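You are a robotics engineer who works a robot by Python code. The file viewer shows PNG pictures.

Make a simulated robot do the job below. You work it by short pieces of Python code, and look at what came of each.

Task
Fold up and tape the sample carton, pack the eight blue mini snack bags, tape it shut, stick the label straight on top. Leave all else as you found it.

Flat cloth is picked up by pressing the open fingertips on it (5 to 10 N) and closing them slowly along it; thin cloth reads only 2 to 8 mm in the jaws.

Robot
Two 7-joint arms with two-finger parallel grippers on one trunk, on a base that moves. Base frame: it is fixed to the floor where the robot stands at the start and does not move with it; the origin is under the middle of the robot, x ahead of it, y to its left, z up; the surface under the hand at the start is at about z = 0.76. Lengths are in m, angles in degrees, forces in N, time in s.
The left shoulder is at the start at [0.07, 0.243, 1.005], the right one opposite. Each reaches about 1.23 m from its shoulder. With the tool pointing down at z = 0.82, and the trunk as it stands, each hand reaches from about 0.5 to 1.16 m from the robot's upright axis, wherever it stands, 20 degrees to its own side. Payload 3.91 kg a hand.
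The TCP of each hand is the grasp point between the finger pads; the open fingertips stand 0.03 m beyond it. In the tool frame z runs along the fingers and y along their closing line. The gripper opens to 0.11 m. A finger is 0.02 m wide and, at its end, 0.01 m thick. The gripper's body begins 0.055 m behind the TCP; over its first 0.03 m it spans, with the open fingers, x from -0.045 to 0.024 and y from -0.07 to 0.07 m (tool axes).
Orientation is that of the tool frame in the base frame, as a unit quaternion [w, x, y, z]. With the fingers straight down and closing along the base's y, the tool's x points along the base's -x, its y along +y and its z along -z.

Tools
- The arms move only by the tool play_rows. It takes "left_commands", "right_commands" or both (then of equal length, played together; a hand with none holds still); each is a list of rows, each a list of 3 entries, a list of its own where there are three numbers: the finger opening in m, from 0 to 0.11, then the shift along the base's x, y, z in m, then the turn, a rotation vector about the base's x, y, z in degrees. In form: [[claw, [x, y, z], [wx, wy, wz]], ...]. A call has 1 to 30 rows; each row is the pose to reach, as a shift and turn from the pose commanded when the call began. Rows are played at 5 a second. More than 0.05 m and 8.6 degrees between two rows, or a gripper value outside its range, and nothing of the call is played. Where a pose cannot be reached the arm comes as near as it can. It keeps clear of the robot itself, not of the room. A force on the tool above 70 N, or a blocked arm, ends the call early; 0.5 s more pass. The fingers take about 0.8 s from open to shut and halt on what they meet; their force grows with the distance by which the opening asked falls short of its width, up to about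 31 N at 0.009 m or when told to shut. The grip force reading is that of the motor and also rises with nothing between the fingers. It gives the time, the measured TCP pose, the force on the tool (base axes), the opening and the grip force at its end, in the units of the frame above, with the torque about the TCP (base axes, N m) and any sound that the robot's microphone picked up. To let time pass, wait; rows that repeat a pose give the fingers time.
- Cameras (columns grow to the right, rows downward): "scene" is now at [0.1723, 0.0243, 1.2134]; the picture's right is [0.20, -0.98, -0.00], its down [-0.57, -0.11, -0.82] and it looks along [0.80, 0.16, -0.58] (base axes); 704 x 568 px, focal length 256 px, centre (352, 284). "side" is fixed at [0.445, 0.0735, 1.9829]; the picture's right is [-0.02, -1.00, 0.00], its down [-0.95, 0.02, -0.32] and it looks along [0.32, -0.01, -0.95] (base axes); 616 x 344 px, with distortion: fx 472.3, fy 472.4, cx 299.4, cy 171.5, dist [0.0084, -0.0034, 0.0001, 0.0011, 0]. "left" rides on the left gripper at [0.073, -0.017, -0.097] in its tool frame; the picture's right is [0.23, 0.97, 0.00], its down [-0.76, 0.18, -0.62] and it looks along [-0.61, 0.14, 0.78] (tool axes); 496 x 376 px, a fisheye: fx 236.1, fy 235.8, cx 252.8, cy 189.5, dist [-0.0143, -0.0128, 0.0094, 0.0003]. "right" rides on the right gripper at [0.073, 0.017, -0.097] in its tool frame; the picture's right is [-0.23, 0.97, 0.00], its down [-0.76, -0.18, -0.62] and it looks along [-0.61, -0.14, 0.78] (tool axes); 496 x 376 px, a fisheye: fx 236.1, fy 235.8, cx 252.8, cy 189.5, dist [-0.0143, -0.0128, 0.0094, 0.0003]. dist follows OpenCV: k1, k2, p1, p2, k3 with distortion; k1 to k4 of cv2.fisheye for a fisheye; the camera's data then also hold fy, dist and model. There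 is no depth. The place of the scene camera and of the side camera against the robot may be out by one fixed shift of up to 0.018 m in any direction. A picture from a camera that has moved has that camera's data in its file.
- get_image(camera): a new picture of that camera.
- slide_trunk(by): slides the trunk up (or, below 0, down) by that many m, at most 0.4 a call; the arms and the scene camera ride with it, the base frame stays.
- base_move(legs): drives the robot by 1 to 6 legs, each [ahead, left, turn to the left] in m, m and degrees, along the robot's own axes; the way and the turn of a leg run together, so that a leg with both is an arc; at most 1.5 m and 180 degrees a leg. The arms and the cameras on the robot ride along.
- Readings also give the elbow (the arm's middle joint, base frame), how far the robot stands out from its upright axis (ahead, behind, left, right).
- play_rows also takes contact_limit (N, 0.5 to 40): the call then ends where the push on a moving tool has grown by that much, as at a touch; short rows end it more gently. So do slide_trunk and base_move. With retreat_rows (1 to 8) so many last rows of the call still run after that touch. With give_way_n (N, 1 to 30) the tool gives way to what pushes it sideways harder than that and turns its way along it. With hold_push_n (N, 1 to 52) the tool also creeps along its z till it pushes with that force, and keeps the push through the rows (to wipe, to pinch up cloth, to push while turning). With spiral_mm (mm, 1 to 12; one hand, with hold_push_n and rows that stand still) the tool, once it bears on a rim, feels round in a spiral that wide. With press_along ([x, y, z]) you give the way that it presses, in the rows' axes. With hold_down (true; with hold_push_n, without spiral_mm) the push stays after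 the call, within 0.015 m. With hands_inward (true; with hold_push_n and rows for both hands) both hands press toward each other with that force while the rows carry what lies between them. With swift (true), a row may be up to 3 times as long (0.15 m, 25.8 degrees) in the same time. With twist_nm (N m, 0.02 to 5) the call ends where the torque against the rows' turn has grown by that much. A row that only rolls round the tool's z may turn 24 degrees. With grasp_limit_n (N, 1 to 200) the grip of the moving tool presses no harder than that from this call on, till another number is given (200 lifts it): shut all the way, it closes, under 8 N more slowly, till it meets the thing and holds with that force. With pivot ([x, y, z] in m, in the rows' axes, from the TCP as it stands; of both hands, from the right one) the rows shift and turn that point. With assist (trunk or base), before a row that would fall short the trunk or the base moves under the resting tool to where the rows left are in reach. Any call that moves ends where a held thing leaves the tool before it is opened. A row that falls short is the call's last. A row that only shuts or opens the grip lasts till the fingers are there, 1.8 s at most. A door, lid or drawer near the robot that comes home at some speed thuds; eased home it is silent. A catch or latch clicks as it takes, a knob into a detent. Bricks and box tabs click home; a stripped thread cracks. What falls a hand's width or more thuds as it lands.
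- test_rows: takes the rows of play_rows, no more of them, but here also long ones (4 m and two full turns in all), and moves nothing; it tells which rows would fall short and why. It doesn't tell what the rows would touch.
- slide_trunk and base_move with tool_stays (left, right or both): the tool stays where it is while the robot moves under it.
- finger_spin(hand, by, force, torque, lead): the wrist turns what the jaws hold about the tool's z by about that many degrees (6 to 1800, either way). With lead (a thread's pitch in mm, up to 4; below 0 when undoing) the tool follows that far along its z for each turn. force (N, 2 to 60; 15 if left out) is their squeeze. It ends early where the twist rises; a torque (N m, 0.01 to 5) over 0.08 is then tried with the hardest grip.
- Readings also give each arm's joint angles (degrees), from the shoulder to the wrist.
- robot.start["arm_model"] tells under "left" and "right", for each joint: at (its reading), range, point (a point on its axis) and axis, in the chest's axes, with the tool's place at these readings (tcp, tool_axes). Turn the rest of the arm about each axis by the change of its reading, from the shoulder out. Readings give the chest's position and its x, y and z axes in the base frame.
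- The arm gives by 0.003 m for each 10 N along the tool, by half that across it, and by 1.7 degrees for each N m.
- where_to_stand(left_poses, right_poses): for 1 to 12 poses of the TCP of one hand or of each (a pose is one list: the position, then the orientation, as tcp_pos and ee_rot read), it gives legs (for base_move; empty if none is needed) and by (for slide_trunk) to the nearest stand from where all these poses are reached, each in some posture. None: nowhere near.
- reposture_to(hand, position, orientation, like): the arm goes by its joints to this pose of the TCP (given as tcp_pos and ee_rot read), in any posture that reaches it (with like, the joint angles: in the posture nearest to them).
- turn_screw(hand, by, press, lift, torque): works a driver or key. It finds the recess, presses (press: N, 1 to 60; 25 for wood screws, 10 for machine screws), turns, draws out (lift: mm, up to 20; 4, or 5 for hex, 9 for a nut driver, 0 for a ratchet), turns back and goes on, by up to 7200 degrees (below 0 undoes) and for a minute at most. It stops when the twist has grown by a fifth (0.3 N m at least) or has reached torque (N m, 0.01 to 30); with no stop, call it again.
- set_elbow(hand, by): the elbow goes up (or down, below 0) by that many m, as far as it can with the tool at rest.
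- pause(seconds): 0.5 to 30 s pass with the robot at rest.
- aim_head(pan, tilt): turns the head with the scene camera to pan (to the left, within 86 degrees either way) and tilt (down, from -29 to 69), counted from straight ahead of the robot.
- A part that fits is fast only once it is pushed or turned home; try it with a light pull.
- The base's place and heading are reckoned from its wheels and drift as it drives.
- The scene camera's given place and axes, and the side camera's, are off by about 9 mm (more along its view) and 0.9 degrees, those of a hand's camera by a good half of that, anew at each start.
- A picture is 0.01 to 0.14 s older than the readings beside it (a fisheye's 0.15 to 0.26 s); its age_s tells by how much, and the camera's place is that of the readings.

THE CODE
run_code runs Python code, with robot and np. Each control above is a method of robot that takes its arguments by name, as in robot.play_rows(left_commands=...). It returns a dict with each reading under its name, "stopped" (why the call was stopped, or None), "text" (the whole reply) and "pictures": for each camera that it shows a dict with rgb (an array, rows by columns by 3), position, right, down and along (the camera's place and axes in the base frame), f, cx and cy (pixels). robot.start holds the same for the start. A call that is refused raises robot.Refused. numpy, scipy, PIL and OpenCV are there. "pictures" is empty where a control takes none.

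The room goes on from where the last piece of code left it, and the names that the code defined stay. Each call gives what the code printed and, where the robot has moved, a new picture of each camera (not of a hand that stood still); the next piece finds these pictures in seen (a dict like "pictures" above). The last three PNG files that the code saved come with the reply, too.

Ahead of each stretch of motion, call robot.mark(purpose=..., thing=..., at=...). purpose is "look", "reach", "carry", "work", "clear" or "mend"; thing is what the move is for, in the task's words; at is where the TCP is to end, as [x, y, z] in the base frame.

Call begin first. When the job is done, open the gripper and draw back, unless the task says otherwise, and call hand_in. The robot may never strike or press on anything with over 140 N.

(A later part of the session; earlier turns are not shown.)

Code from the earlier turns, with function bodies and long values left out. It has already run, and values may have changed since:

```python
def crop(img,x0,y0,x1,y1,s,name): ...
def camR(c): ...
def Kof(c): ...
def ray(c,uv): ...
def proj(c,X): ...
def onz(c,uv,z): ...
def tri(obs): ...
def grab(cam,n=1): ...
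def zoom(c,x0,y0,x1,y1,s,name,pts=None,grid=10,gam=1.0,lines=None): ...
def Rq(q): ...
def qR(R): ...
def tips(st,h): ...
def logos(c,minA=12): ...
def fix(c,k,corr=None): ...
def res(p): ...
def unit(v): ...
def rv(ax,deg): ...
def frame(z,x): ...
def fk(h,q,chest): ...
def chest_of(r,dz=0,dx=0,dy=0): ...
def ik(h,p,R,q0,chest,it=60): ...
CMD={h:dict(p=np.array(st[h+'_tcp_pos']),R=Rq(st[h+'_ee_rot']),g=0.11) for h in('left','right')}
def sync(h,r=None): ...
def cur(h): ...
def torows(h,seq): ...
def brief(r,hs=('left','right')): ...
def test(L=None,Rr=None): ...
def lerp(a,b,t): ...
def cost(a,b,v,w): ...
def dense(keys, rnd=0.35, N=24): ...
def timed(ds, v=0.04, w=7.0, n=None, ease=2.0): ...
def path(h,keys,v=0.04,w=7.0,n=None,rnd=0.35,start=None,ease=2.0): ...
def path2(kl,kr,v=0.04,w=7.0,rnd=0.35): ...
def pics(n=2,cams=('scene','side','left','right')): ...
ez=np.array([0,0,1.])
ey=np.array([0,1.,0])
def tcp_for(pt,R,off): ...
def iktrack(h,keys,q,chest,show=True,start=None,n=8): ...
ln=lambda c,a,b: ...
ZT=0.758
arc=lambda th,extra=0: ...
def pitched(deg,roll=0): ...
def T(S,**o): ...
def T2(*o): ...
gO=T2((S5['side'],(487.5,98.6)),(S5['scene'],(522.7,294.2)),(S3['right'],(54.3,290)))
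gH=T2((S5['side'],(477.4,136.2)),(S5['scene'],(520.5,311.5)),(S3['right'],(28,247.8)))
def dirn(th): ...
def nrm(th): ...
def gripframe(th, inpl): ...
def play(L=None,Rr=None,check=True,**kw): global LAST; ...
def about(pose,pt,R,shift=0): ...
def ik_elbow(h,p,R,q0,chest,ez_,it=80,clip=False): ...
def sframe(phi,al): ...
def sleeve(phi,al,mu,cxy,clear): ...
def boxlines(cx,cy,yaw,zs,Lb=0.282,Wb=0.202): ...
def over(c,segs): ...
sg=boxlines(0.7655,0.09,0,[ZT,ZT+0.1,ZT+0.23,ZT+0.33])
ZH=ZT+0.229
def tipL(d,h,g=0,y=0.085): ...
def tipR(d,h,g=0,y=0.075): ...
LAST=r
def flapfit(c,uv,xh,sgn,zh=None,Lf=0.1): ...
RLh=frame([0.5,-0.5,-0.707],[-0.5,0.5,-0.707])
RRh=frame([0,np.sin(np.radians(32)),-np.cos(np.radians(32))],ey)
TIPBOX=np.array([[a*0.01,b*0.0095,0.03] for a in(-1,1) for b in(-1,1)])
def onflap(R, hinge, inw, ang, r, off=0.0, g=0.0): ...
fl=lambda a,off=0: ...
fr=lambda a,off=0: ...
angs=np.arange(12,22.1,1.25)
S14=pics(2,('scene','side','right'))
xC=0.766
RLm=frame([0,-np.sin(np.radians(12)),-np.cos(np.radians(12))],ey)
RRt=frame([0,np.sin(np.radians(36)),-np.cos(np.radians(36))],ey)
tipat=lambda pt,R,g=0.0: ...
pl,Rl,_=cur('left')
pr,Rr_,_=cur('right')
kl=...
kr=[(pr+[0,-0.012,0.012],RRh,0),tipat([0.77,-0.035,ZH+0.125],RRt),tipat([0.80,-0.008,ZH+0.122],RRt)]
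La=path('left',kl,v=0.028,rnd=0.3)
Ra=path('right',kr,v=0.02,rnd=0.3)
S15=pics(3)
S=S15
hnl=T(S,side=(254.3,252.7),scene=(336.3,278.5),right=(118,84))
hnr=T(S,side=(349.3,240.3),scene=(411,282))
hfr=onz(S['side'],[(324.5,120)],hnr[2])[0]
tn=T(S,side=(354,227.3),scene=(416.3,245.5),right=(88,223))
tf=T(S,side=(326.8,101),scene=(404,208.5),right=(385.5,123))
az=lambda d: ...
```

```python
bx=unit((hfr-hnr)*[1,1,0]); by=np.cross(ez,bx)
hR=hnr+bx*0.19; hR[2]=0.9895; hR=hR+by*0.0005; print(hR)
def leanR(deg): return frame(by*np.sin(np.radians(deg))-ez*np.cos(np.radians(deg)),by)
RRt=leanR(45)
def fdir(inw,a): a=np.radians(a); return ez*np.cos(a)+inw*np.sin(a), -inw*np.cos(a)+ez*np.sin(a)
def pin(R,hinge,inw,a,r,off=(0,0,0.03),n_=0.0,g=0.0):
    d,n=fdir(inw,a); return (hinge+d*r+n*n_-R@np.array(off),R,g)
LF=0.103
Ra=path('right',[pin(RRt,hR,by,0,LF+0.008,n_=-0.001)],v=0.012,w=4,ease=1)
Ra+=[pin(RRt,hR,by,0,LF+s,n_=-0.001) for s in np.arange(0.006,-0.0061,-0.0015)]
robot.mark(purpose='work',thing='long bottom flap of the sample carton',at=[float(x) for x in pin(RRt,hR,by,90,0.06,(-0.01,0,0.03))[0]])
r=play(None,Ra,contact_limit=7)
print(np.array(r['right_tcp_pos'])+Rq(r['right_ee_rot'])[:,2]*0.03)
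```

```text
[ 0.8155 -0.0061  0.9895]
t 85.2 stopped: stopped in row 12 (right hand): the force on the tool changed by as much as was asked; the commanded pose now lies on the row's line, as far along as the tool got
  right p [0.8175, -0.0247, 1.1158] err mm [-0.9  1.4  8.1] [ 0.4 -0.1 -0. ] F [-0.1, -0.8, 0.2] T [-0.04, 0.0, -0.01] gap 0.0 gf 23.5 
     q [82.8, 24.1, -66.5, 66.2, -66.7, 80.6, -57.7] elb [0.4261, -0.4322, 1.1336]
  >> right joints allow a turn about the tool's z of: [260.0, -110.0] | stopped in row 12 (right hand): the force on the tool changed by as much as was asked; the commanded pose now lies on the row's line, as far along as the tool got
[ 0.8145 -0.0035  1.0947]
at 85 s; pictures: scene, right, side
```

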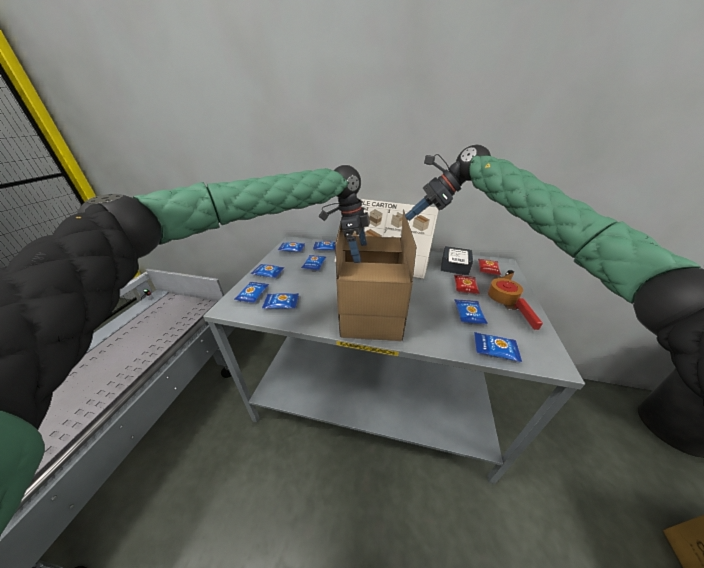

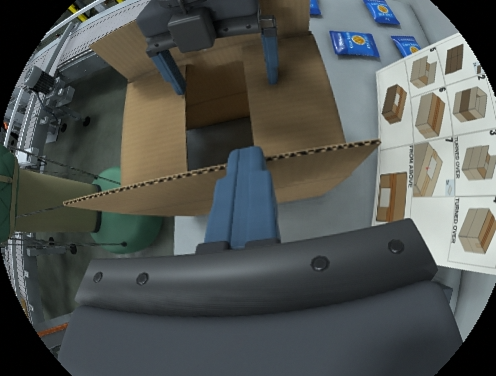

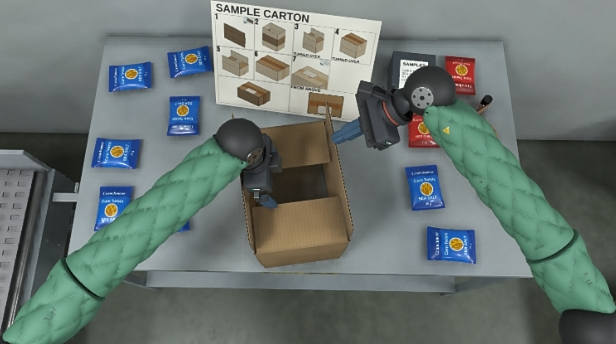

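```python
CMD['right']['R']=RRt
Ra=[pin(RRt,hR,by,a,0.1025-0.0035*np.interp(a,[0,12,35],[1,1,0.2]),(-0.002,0,0.03)) for a in [0.5,2,4,7,10,14,18,22,26,30,34,38,40]]
r=play(None,Ra); brief(r,['left'])
```

```text
t 88.2 stopped: None
  right p [0.8081, 0.0375, 1.0916] err mm [-0.9 -1.6  1.5] [ 0.7 -0.  -0. ] F [-0.5, -1.9, 5.4] T [0.08, 0.05, 0.01] gap 0.0 gf 23.5 
     q [81.6, 20.4, -67.5, 66.5, -68.5, 77.0, -55.6] elb [0.4357, -0.3973, 1.1208]
  >> right joints allow a turn about the tool's z of: [260.0, -110.0]
t 88.2 stopped: None
  left p [0.7649, 0.1352, 1.0182] err mm [-1.1 -1.   0.9] [-0.5  0.3 -0.4] F [-0.5, 0.0, 0.8] T [0.02, -0.02, 0.06] gap 0.1084 gf 0.0 
     q [92.5, 34.1, -90.6, 81.0, 100.2, -81.8, -43.9] elb [0.3858, 0.5136, 1.2019]
  >> right joints allow a turn about the tool's z of: [260.0, -110.0]
at 88 s; pictures: scene, right, side
```

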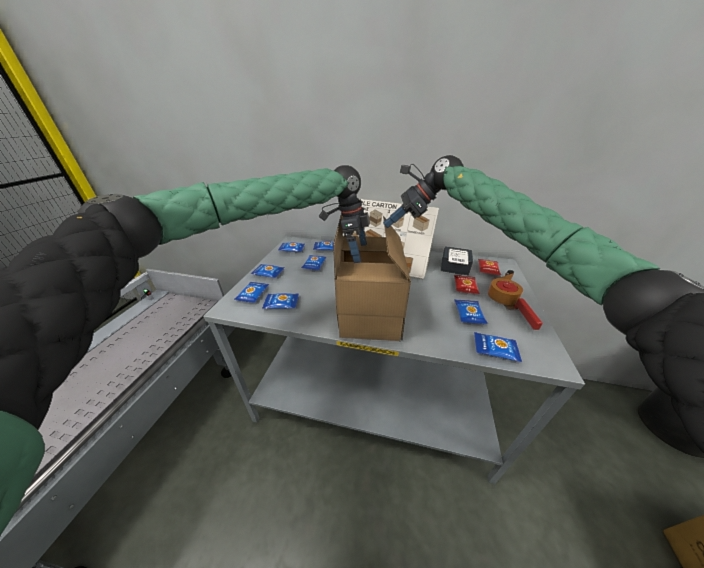

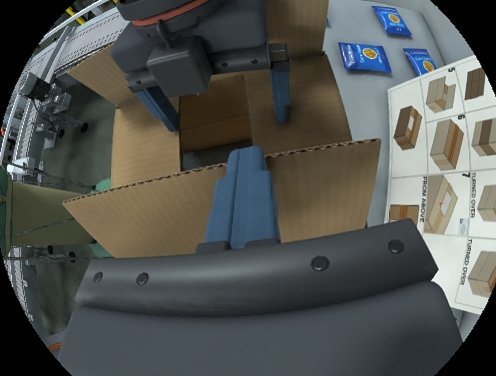

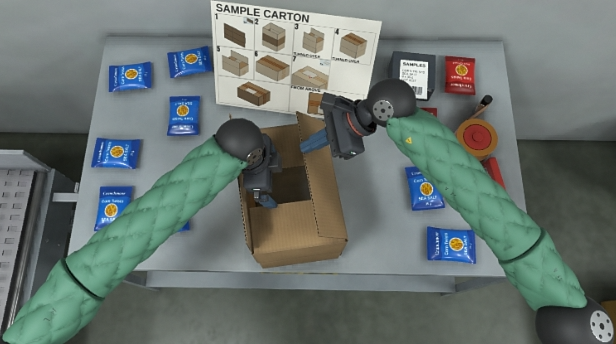

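```python
E=(-0.01,0,0.03)
seq=[(43,0.092),(45,0.085),(47,0.078),(49,0.071),(52,0.065),(56,0.062),(62,0.062),(68,0.062),(74,0.062),(80,0.062),(85,0.062),(88,0.062)]
Ra=[pin(RRt,hR,by,a,r_,E,0.002) for a,r_ in seq]
r=play(None,Ra); brief(r,['left'])
S16=pics(2)
zoom(S16['side'],225,95,375,275,5.5,'a.png',gam=0.7)
zoom(S16['scene'],310,200,440,350,6,'c.png',gam=0.7)
```

```text
t 91.0 stopped: None
  right p [0.81, 0.0404, 1.0243] err mm [ 1.3 -0.8  2.4] [ 0.7 -0.2 -0.1] F [1.7, -0.5, 5.6] T [0.07, -0.06, -0.03] gap 0.0 gf 23.1 
     q [77.7, 20.5, -68.5, 66.9, -70.1, 74.2, -58.0] elb [0.4279, -0.3998, 1.0881]
  >> right joints allow a turn about the tool's z of: [270.0, -110.0]
t 91.0 stopped: None
  left p [0.7649, 0.1352, 1.0181] err mm [-1.1 -1.   0.8] [-0.5  0.3 -0.4] F [-1.3, -0.2, 2.9] T [-0.01, 0.0, -0.02] gap 0.1083 gf 0.0 
     q [92.4, 34.1, -90.6, 81.0, 100.2, -81.8, -43.9] elb [0.3858, 0.5136, 1.2019]
  >> right joints allow a turn about the tool's z of: [270.0, -110.0]
at 91 s; pictures: scene, right, side, a.png, c.png
```

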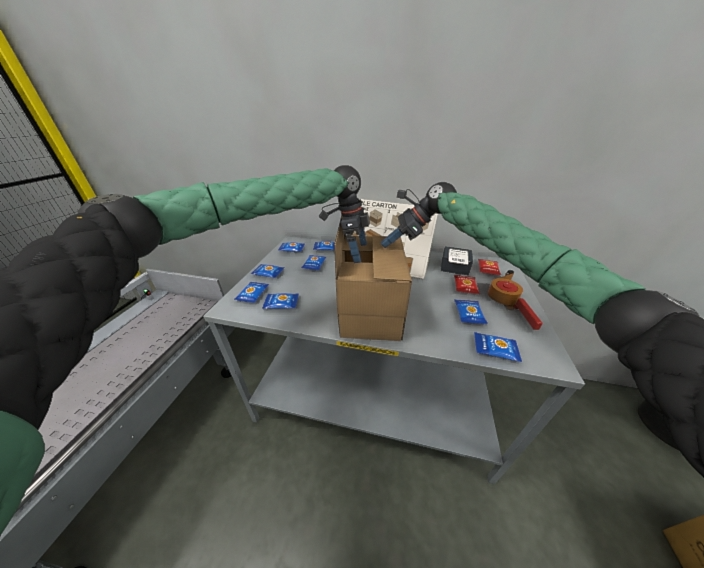

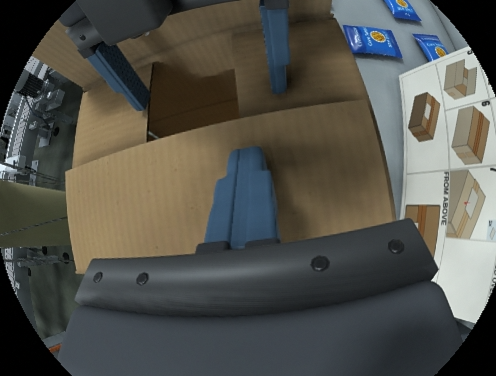

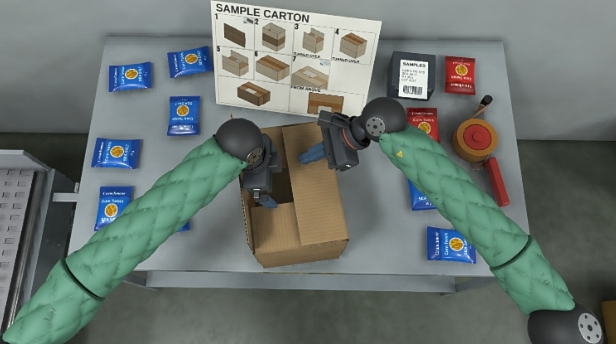

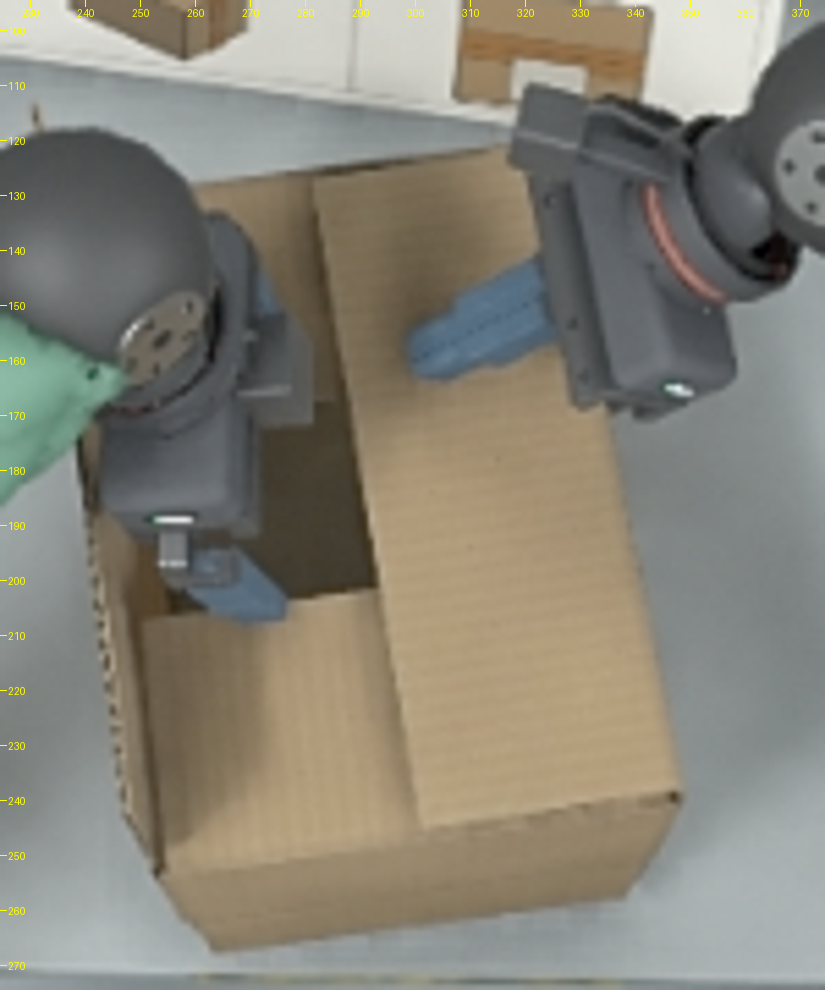

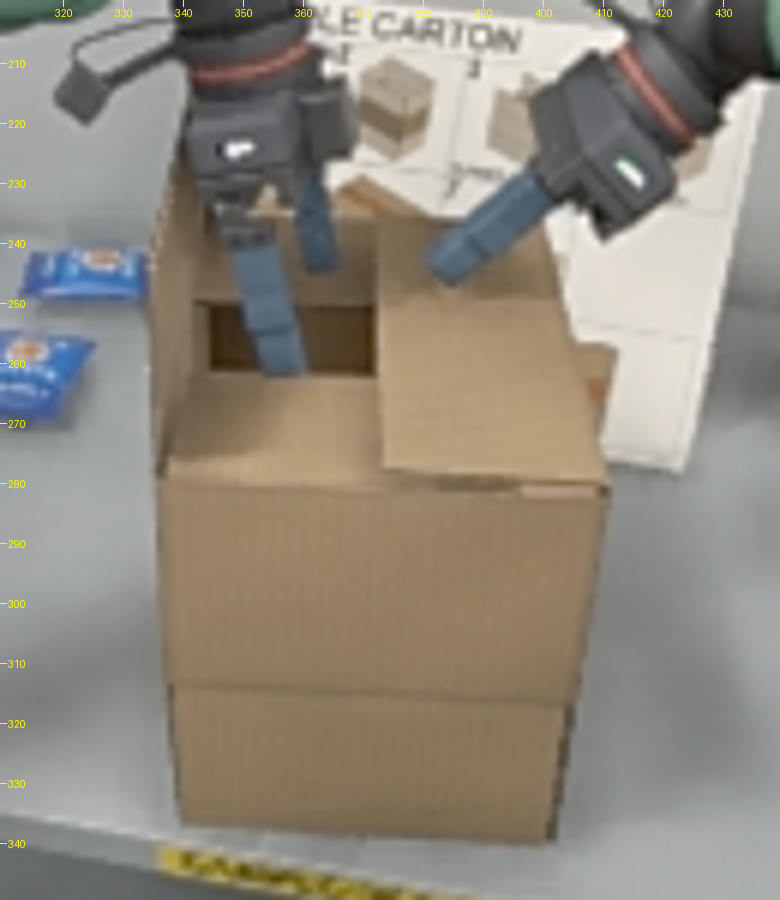

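```python
pr,_,_=cur('right')
r=play(None,[(pr-ez*s,RRt,0) for s in (0.002,0.004,0.005,0.006,0.007)])
hnl=T(S16,side=(253,253),scene=(335.8,278.5)); hnr2=T(S16,side=(348.3,239),scene=(411,280.3))
sn=T(S16,side=(301.3,244.7),scene=(373.5,277.2),right=(66,171)); sf=T(S16,side=(281.3,127),scene=(372.5,236.7),right=(367,99)); print(az(sf-sn))
```

```text
t 92.2 stopped: None
  right p [0.8085, 0.0404, 1.0221] err mm [-0.2 -0.8  7.2] [ 1.  -0.2  0.2] F [0.1, -0.8, 14.7] T [0.2, 0.04, 0.02] gap 0.0 gf 23.8 
     q [77.4, 20.5, -68.4, 66.5, -70.0, 74.1, -58.6] elb [0.4265, -0.3987, 1.0844]
  >> right joints allow a turn about the tool's z of: [270.0, -110.0]
[0.6048 0.1693 0.9881] [0.1, 0.1]
[ 0.6296 -0.0322  0.9913] [0.0, 0.0]
[0.6177 0.0671 0.9974] [0.4, 0.4, 1.1]
[0.8906 0.1071 0.9889] [0.8, 0.9, 4.0]
8.347336557829246
at 92 s; pictures: scene, right, side
```

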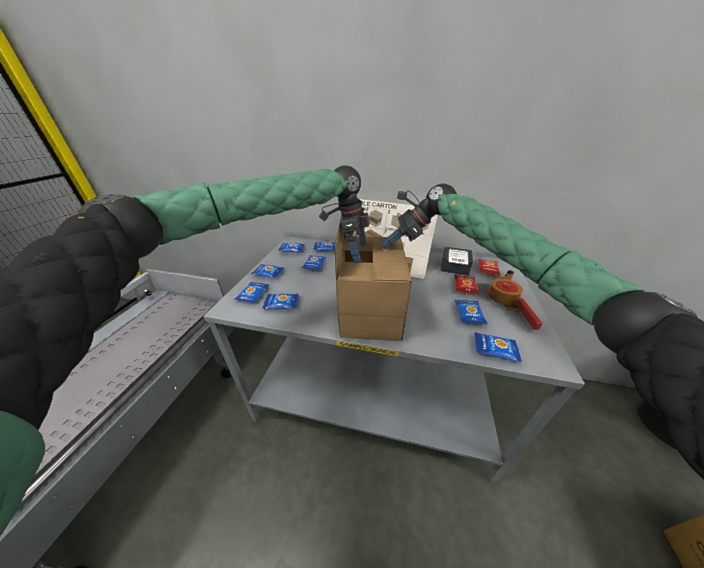

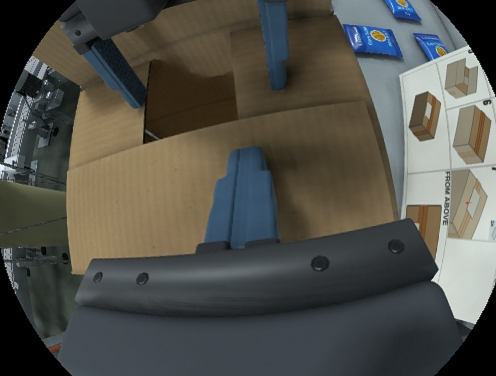

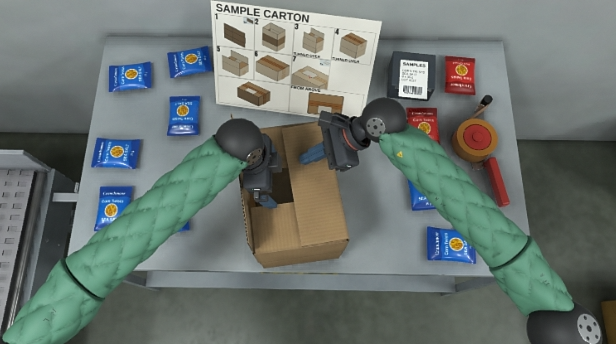

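```python
Rb=np.c_[bx,by,ez]
RLh=Rb@frame([0.5,-0.5,-0.707],[-0.5,0.5,-0.707])
hL=hnl+bx*0.105-by*0.001; hL[2]=0.991
ELc=(0.01,0.0095,0.03)
P_=TIPBOX@RLh.T; print(TIPBOX[np.argmin(P_@ez-0.2*P_@by*-1)], np.round(P_@Rb,4))
fl=lambda a,off=0:onflap(RLh,hL,-by,a,0.074+0.008*a/90,off)
pl,Rl,_=cur('left')
kl=[(pl-RLm[:,2]*0.15,RLm,0.11),tipat(hL+by*0.035+bx*0.01+ez*0.15,RLh,0.0),fl(0,0.02)]
La=path('left',kl,v=0.028,rnd=0.25)
print([(np.round((p+R[:,2]*0.03),3).tolist(),round(g,3)) for p,R,g in La])
robot.mark(purpose='reach',thing='other long bottom flap of the sample carton',at=[float(x) for x in La[-1][0]])
r=play(La,None)
robot.mark(purpose='work',thing='other long bottom flap of the sample carton',at=[float(x) for x in fl(90)[0]])
r=play([fl(0,0.012),fl(0,0.005)]+[fl(a) for a in np.arange(0,86,5)],None,contact_limit=14); brief(r,['right'])
```

```text
[ 0.01   -0.0095  0.03  ] [[ 0.0133 -0.0267 -0.0141]
 [ 0.0267 -0.0133 -0.0141]
 [ 0.0033 -0.0167 -0.0283]
 [ 0.0167 -0.0033 -0.0283]]
[([0.766, 0.132, 0.997], np.float64(0.11)), ([0.766, 0.136, 1.015], np.float64(0.11)), ([0.766, 0.141, 1.042], np.float64(0.11)), ([0.766, 0.147, 1.068], np.float64(0.11)), ([0.766, 0.153, 1.095], np.float64(0.11)), ([0.764, 0.16, 1.121], np.float64(0.106)), ([0.758, 0.168, 1.133], np.float64(0.094)), ([0.752, 0.174, 1.135], np.float64(0.082)), ([0.746, 0.18, 1.136], np.float64(0.069)), ([0.741, 0.187, 1.137], np.float64(0.057)), ([0.735, 0.193, 1.137], np.float64(0.045)), ([0.729, 0.2, 1.138], np.float64(0.033)), ([0.724, 0.207, 1.139], np.float64(0.021)), ([0.717, 0.214, 1.137], np.float64(0.009)), ([0.711, 0.219, 1.119], np.float64(0.0)), ([0.708, 0.218, 1.092], np.float64(0.0)), ([0.705, 0.217, 1.074], np.float64(0.0)), ([0.704, 0.217, 1.065], np.float64(0.0))]
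t 96.2 stopped: None
  left p [0.6861, 0.2293, 1.0853] err mm [-1.  -0.1 -0.9] [-0.3 -0.4 -0.5] F [-0.2, -0.5, -0.5] T [0.01, 0.0, 0.0] gap 0.0 gf 24.3 
     q [91.5, 58.0, -87.2, 110.6, 77.3, -49.8, 20.3] elb [0.2333, 0.6798, 1.1947]
  >> left joints allow a turn about the tool's z of: [190.0, -150.0]
t 102.3 stopped: None
  left p [0.7031, 0.1172, 1.0319] err mm [-0.3  0.8  3.4] [-0.5 -0.5 -0.5] F [-1.0, 0.6, 6.6] T [-0.01, -0.02, 0.0] gap 0.0 gf 24.0 
     q [88.3, 47.5, -89.0, 108.6, 65.7, -49.0, 32.4] elb [0.3129, 0.615, 1.1742]
  >> left joints allow a turn about the tool's z of: [240.0, -150.0]
t 102.3 stopped: None
  right p [0.8089, 0.042, 1.0193] err mm [0.2 0.8 4.4] [ 1.  -0.1  0.1] F [-0.9, -1.2, 12.5] T [0.16, 0.06, -0.02] gap 0.0 gf 23.8 
     q [77.3, 20.3, -68.4, 66.1, -69.9, 74.2, -58.8] elb [0.4261, -0.4008, 1.0823]
  >> left joints allow a turn about the tool's z of: [240.0, -150.0]
at 102 s; pictures: scene, left, side
```

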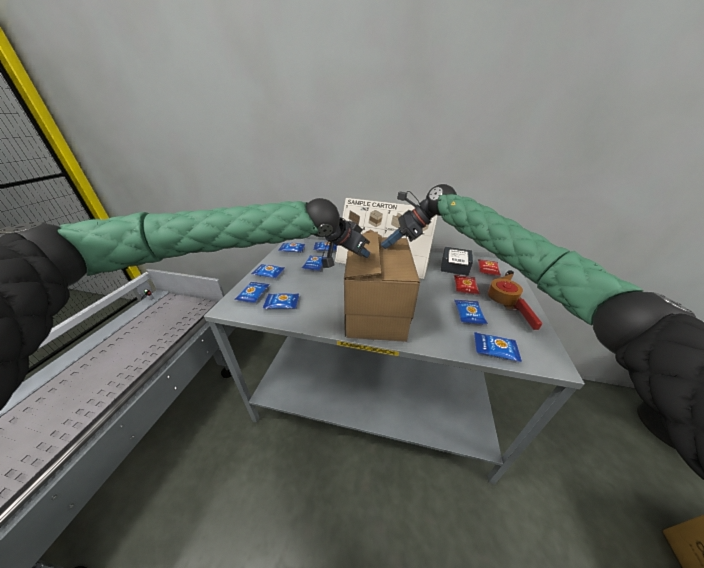

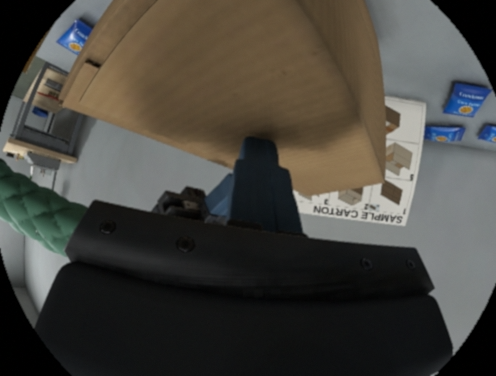

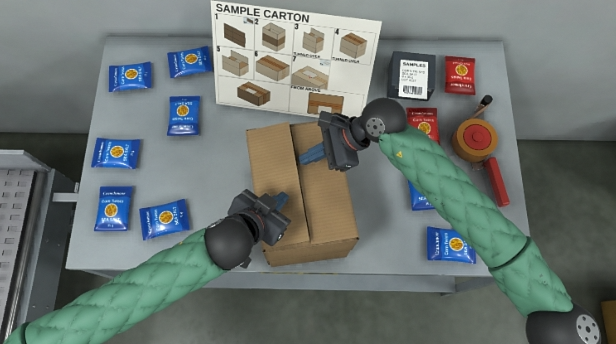

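```python
S17=pics(3)
zoom(S17['side'],225,105,375,280,5.5,'a.png',gam=0.7)
zoom(S17['scene'],315,205,445,355,6.5,'b.png',gam=0.7)
zoom(S17['right'],0,0,496,300,2.6,'c.png',gam=0.7,grid=20)
```

```text
at 102 s; pictures: a.png, b.png, c.png
```

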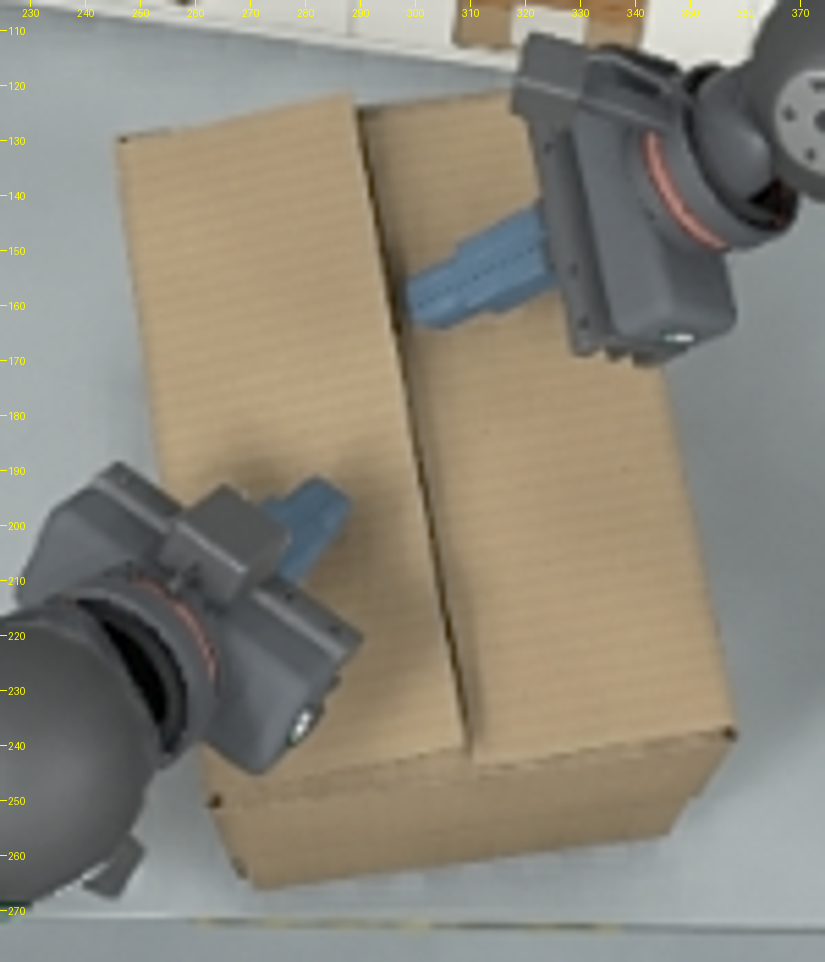

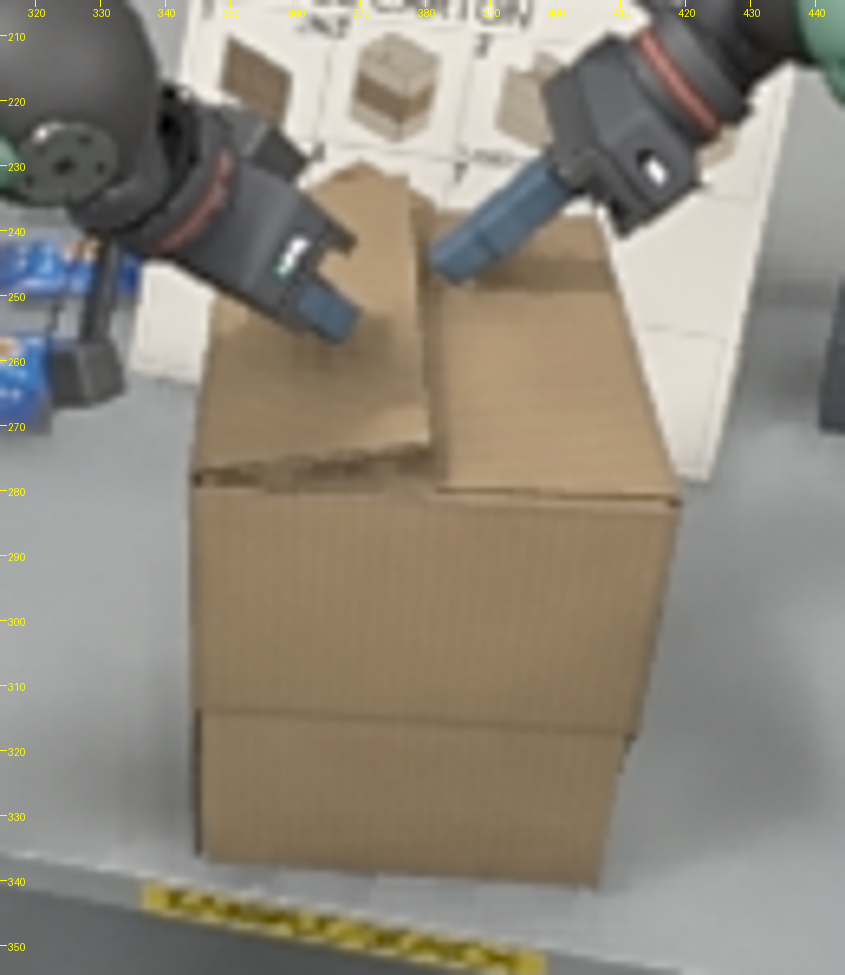

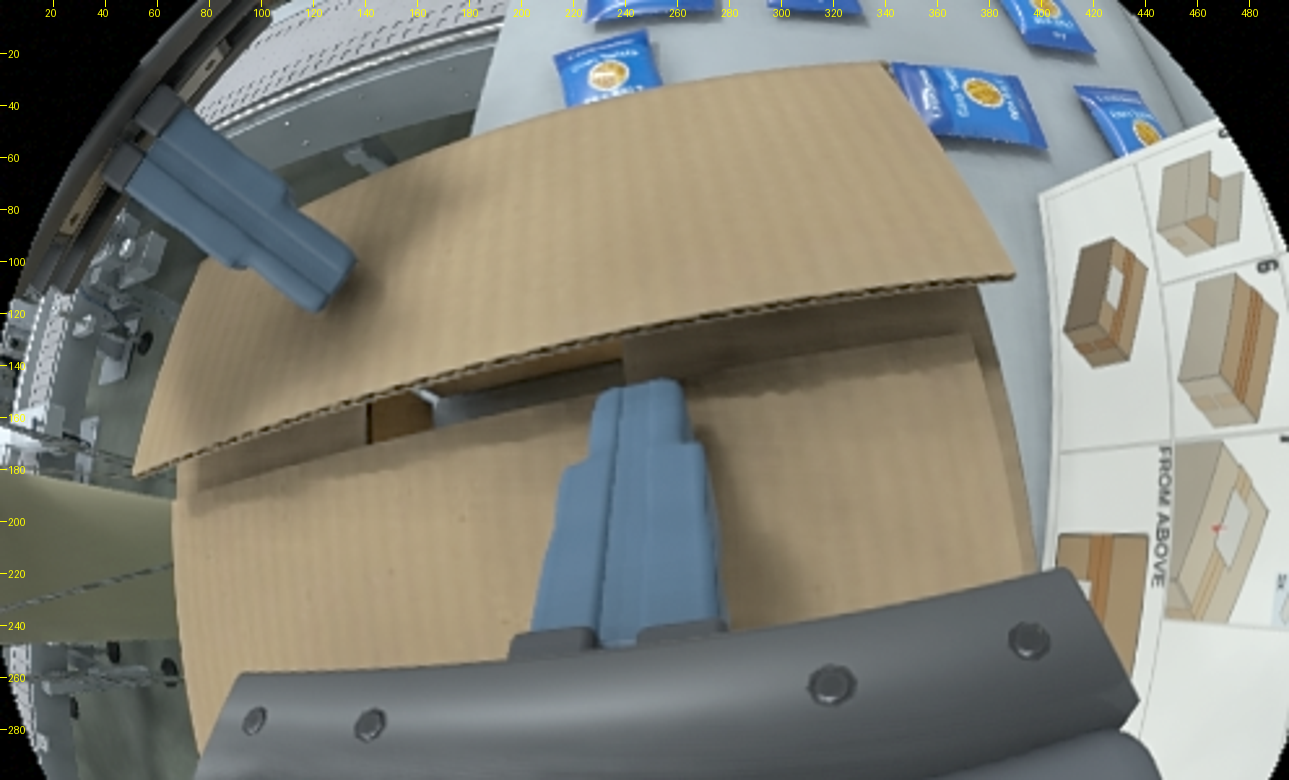

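```python
S=S17
cnl=T(S,side=(262.7,250.7),scene=(344,278.3)); cnr=T(S,side=(358.3,238),scene=(419.3,281.7))
ZS=0.994
cfl=onz(S['side'],[(245.7,129.3)],0.991)[0]
sn=onz(S['right'],[(71,190)],ZS)[0]; sf=onz(S['right'],[(373,128)],ZS)[0]; print(cfl,sn,sf,az(sf-sn),az(cfl-cnl))
bx=unit((cfl-cnl)*[1,1,0]); by=np.cross(ez,bx); Rb=np.c_[bx,by,ez]
oN=(cnl+cnr)/2; oN[2]=ZS; print(oN,(sn-oN)@Rb,(sf-oN)@Rb)
pl,_,_=cur('left')
yl=RLh[:,1]; print('closing line',yl@Rb)
t1=pl+RLh@np.array([0.01,0.005,0.03]); print('tip1',(t1-oN)@Rb)
```

```text
[0.6092 0.1488 0.9883] [0.0, 0.0]
[ 0.6319 -0.0539  0.988 ] [0.0, 0.0]
[0.8876 0.1885 0.991 ] [0.6311 0.0476 0.994 ] [0.8872 0.0835 0.994 ] 7.978752544985769 8.114186527100559
[0.6206 0.0475 0.994 ] [ 0.0105 -0.0013  0.    ] [ 0.269  -0.0019  0.    ]
closing line [0.7057 0.7085 0.    ]
tip1 [0.1053 0.0502 0.0062]
at 102 s; pictures: none, as the robot has not moved
```

```python
lean_h=unit(RLh[:,2]*[1,1,0])
def lhold(g,dz,tilt,t1xy):
    R=rv(lean_h,tilt)@RLh
    return (np.array([t1xy[0],t1xy[1],ZS+dz])-R@np.array([0.01,g/2+0.005,0.03]),R,g)
# which sign lifts the second tip?
p_,R_,_=lhold(0.09,0,4,t1); print('tip2 dz',(p_+R_@np.array([0.01,-0.05,0.03]))[2]-ZS)
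sgn=np.sign((p_+R_@np.array([0.01,-0.05,0.03]))[2]-ZS)
t1b=t1-by*0.001
La=[lhold(0,0.002,0,t1b),lhold(0,-0.002,2*sgn,t1b)]+[lhold(g,-0.003,4*sgn,t1b) for g in np.linspace(0.008,0.088,9)]+[lhold(0.088,-0.003,4*sgn,t1b),lhold(0.088,-0.0035,2*sgn,t1b),lhold(0.088,-0.004,0,t1b),lhold(0.088,-0.005,0,t1b)]
robot.mark(purpose='work',thing='long bottom flaps of the sample carton',at=[float(x) for x in La[-1][0]])
r=play(La,None); brief(r,['right'])
S18=pics(3)
zoom(S18['side'],225,105,375,280,5.5,'a.png',gam=0.7)
zoom(S18['scene'],315,205,445,355,6.5,'b.png',gam=0.7)
zoom(S18['right'],0,0,496,300,2.6,'c.png',gam=0.7,grid=20)
```

```text
tip2 dz -0.006975647374412586
t 105.5 stopped: None
  left p [0.6779, 0.0797, 1.0217] err mm [ 0.7 -0.5  4.4] [ 0.  -1.  -0.3] F [0.5, -0.2, 6.9] T [0.07, -0.21, -0.04] gap 0.0875 gf 0.1 
     q [87.0, 45.4, -89.1, 111.8, 59.7, -51.0, 39.0] elb [0.3228, 0.6019, 1.1671]
  >> left joints allow a turn about the tool's z of: [260.0, -190.0]
t 105.5 stopped: None
  right p [0.8084, 0.0417, 1.02] err mm [-0.3  0.5  5.1] [ 1.  -0.1  0.1] F [0.2, -0.2, 12.4] T [0.18, 0.03, -0.04] gap 0.0 gf 23.7 
     q [77.2, 20.4, -68.4, 66.3, -70.0, 74.0, -58.8] elb [0.4243, -0.3962, 1.0848]
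  >> left joints allow a turn about the tool's z of: [260.0, -190.0]
at 106 s; pictures: scene, left, side, a.png, b.png, c.png
```

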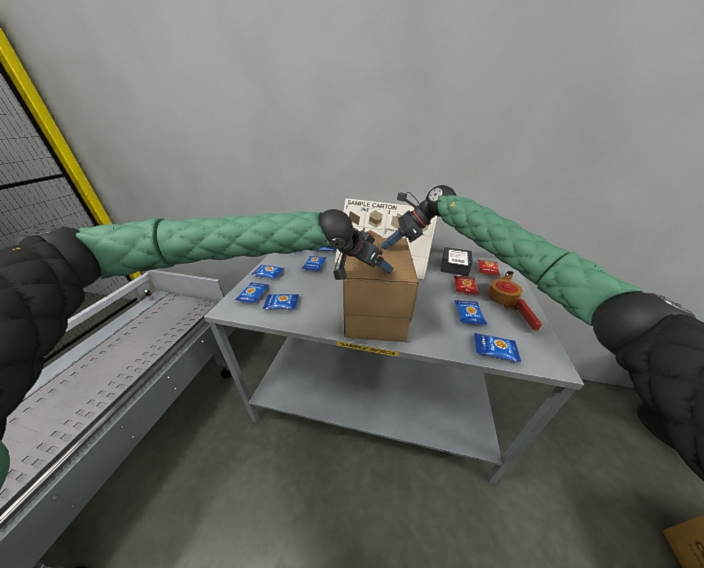

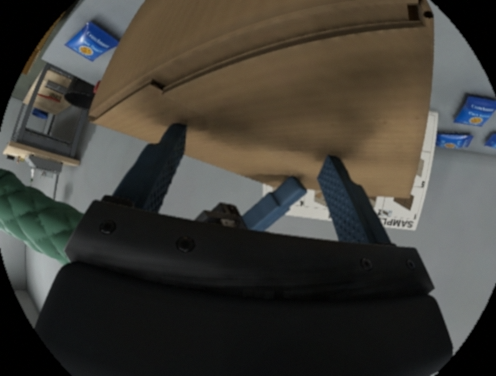

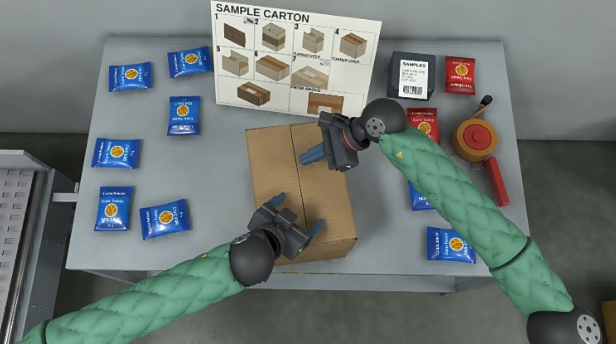

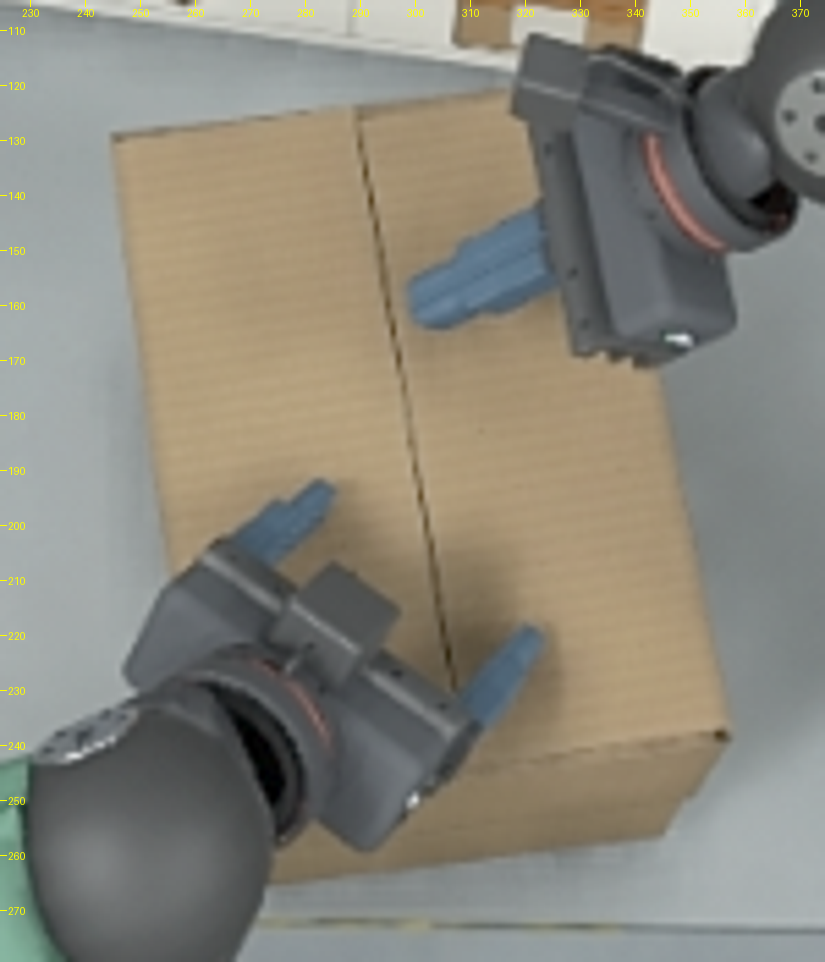

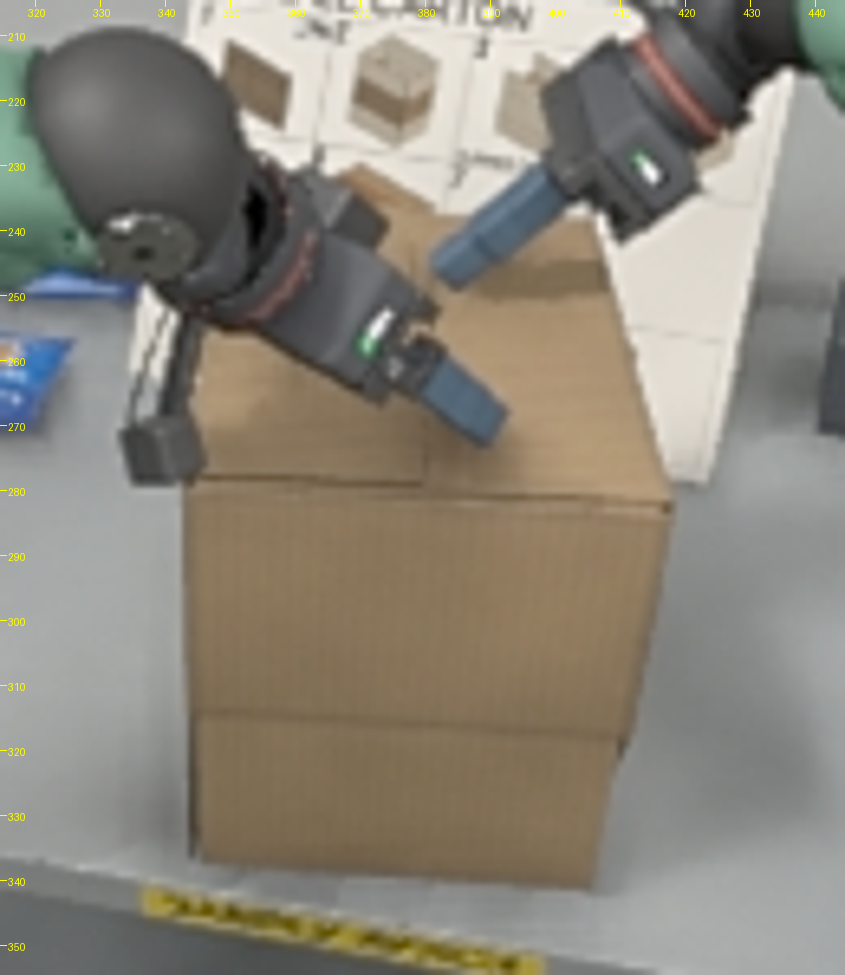

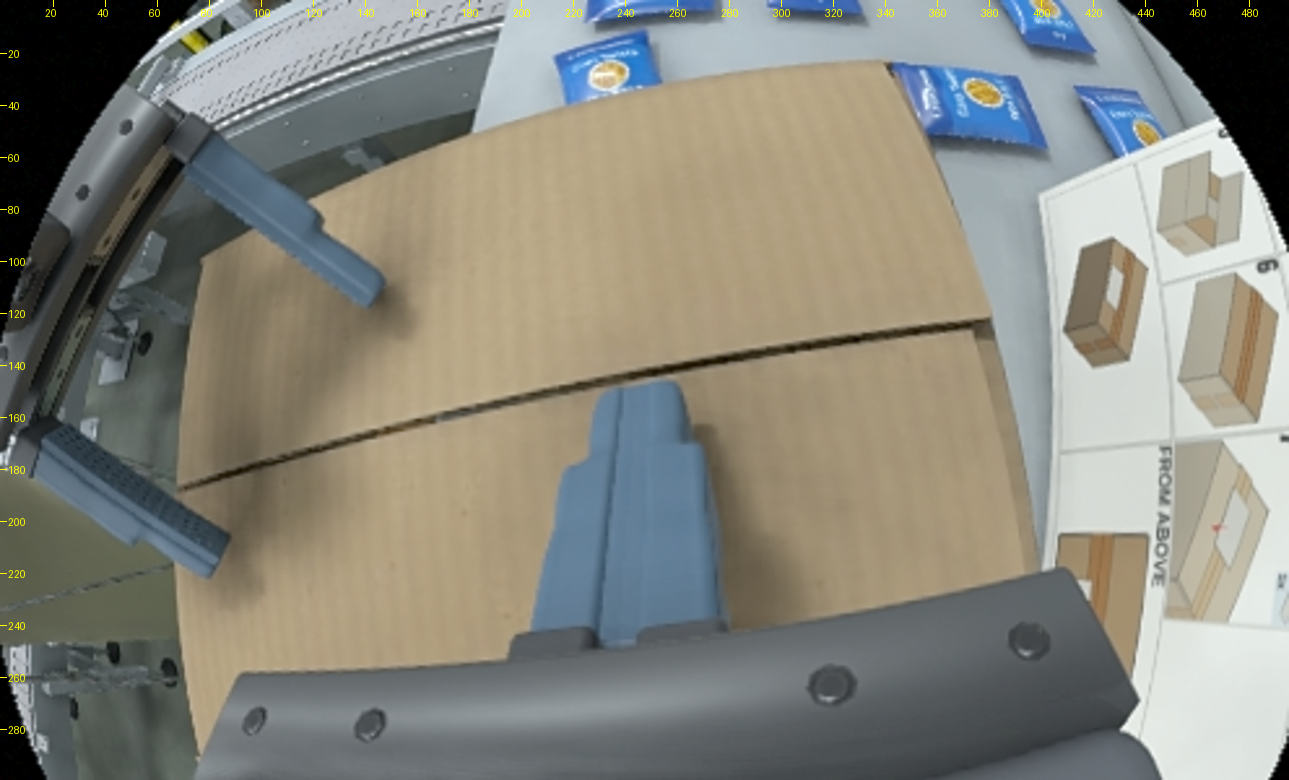

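```python
gx=unit([0.876-0.7505,-0.4465+0.464,0]); G0=np.c_[gx,np.cross(ez,gx),ez]
hfront=np.array([0.876,-0.4465,0.787])
PG=53.0
RgT=frame([np.cos(np.radians(PG)),0,-np.sin(np.radians(PG))],[1,0,1])   # tool in gun axes
pGr=hfront+G0@np.array([-0.037,0,0.009]); RGr=G0@RgT
Oc=np.array([gO[0],gO[1],0.787]); tcpG=G0.T@(pGr-Oc); print(pGr,tcpG,G0.T@(np.array([gH[0],gH[1],0.787])-Oc))
def gunR(beta,bx_=None):
    b=np.radians(beta); bx_=bx if bx_ is None else bx_
    x=bx_*np.cos(b)-ez*np.sin(b); y=bx_*np.sin(b)+ez*np.cos(b); return np.c_[x,y,np.cross(x,y)]
def gunpose(O,beta,bx_=None):
    G=gunR(beta,bx_); return (np.array(O)+G@tcpG,G@RgT,0.0)
RR_=0.013; LB=0.285
oN=oN+by*0.001
B=lambda s,h,l=0.0:oN+bx*s+ez*h+by*l
keys=[(pGr-RGr[:,2]*0.1,RGr,0),(pGr,RGr,0),(pGr+[0,0,0.15],RGr,0),gunpose(B(LB+0.05,0.08,-0.15),100),gunpose(B(LB+RR_,-0.055),110),gunpose(B(LB,RR_),85),gunpose(B(0.2,RR_),65),gunpose(B(0.0,RR_),40),gunpose(B(-RR_,-0.06),40),gunpose(B(-RR_,-0.06),80)]
qs=iktrack('right',keys,LAST['right_joint angles'],chest_of(LAST))
```

```text
[ 0.8394 -0.4516  0.796 ] [-0.2027  0.0336  0.009 ] [-0.1057  0.0602  0.    ]
right [ 0.78  -0.46   0.876] q [  71.   59.  -80.   88. -116.   50.   28.] worst 0.0 0.0 elbow [ 0.22 -0.68  1.09] wrist [ 0.67 -0.48  1.03]
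right [ 0.839 -0.452  0.796] q [  68.   50.  -81.   75. -116.   44.   24.] worst 0.0 0.0 elbow [ 0.27 -0.64  1.05] wrist [ 0.73 -0.47  0.95]
right [ 0.839 -0.452  0.946] q [  77.   53.  -79.   80. -111.   54.   23.] worst 0.0 0.0 elbow [ 0.26 -0.65  1.11] wrist [ 0.73 -0.47  1.1 ]
right [ 1.042 -0.052  1.268] q [ 99.  -1. -67.   2. -58.  98. 103.] worst 0.1131 8.2 elbow [ 0.45 -0.2   1.29] wrist [ 0.94 -0.21  1.36]
right [1.017 0.096 1.118] q [ 92.  -8. -70.   2. -54.  94. 110.] worst 0.1102 8.7 elbow [ 0.45 -0.13  1.21] wrist [ 0.95 -0.07  1.22]
right [0.92  0.082 1.212] q [ 95.   0. -72.  21. -54.  84. 102.] worst 0.0928 7.4 elbow [ 0.46 -0.21  1.24] wrist [ 0.93 -0.07  1.33]
right [0.765 0.06  1.205] q [ 90.  28. -76.  81. -64.  54. 116.] worst 0.0 0.0 elbow [ 0.41 -0.46  1.19] wrist [ 0.74 -0.1   1.31]
right [0.489 0.021 1.163] q [  88.   49.  -81.  129. -108.   32.  147.] worst 0.0 0.0 elbow [ 0.3  -0.62  1.18] wrist [ 0.42 -0.14  1.24]
right [0.476 0.019 1.09 ] q [  71.   48.  -72.  131. -116.   36.  144.] worst 0.0 0.0 elbow [ 0.29 -0.62  1.07] wrist [ 0.41 -0.14  1.16]
right [0.607 0.037 1.14 ] q [ 81.  37. -71. 103. -69.  57. 137.] worst 0.0 0.0 elbow [ 0.37 -0.54  1.13] wrist [ 0.61 -0.12  1.25]
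at 106 s; pictures: none, as the robot has not moved
```

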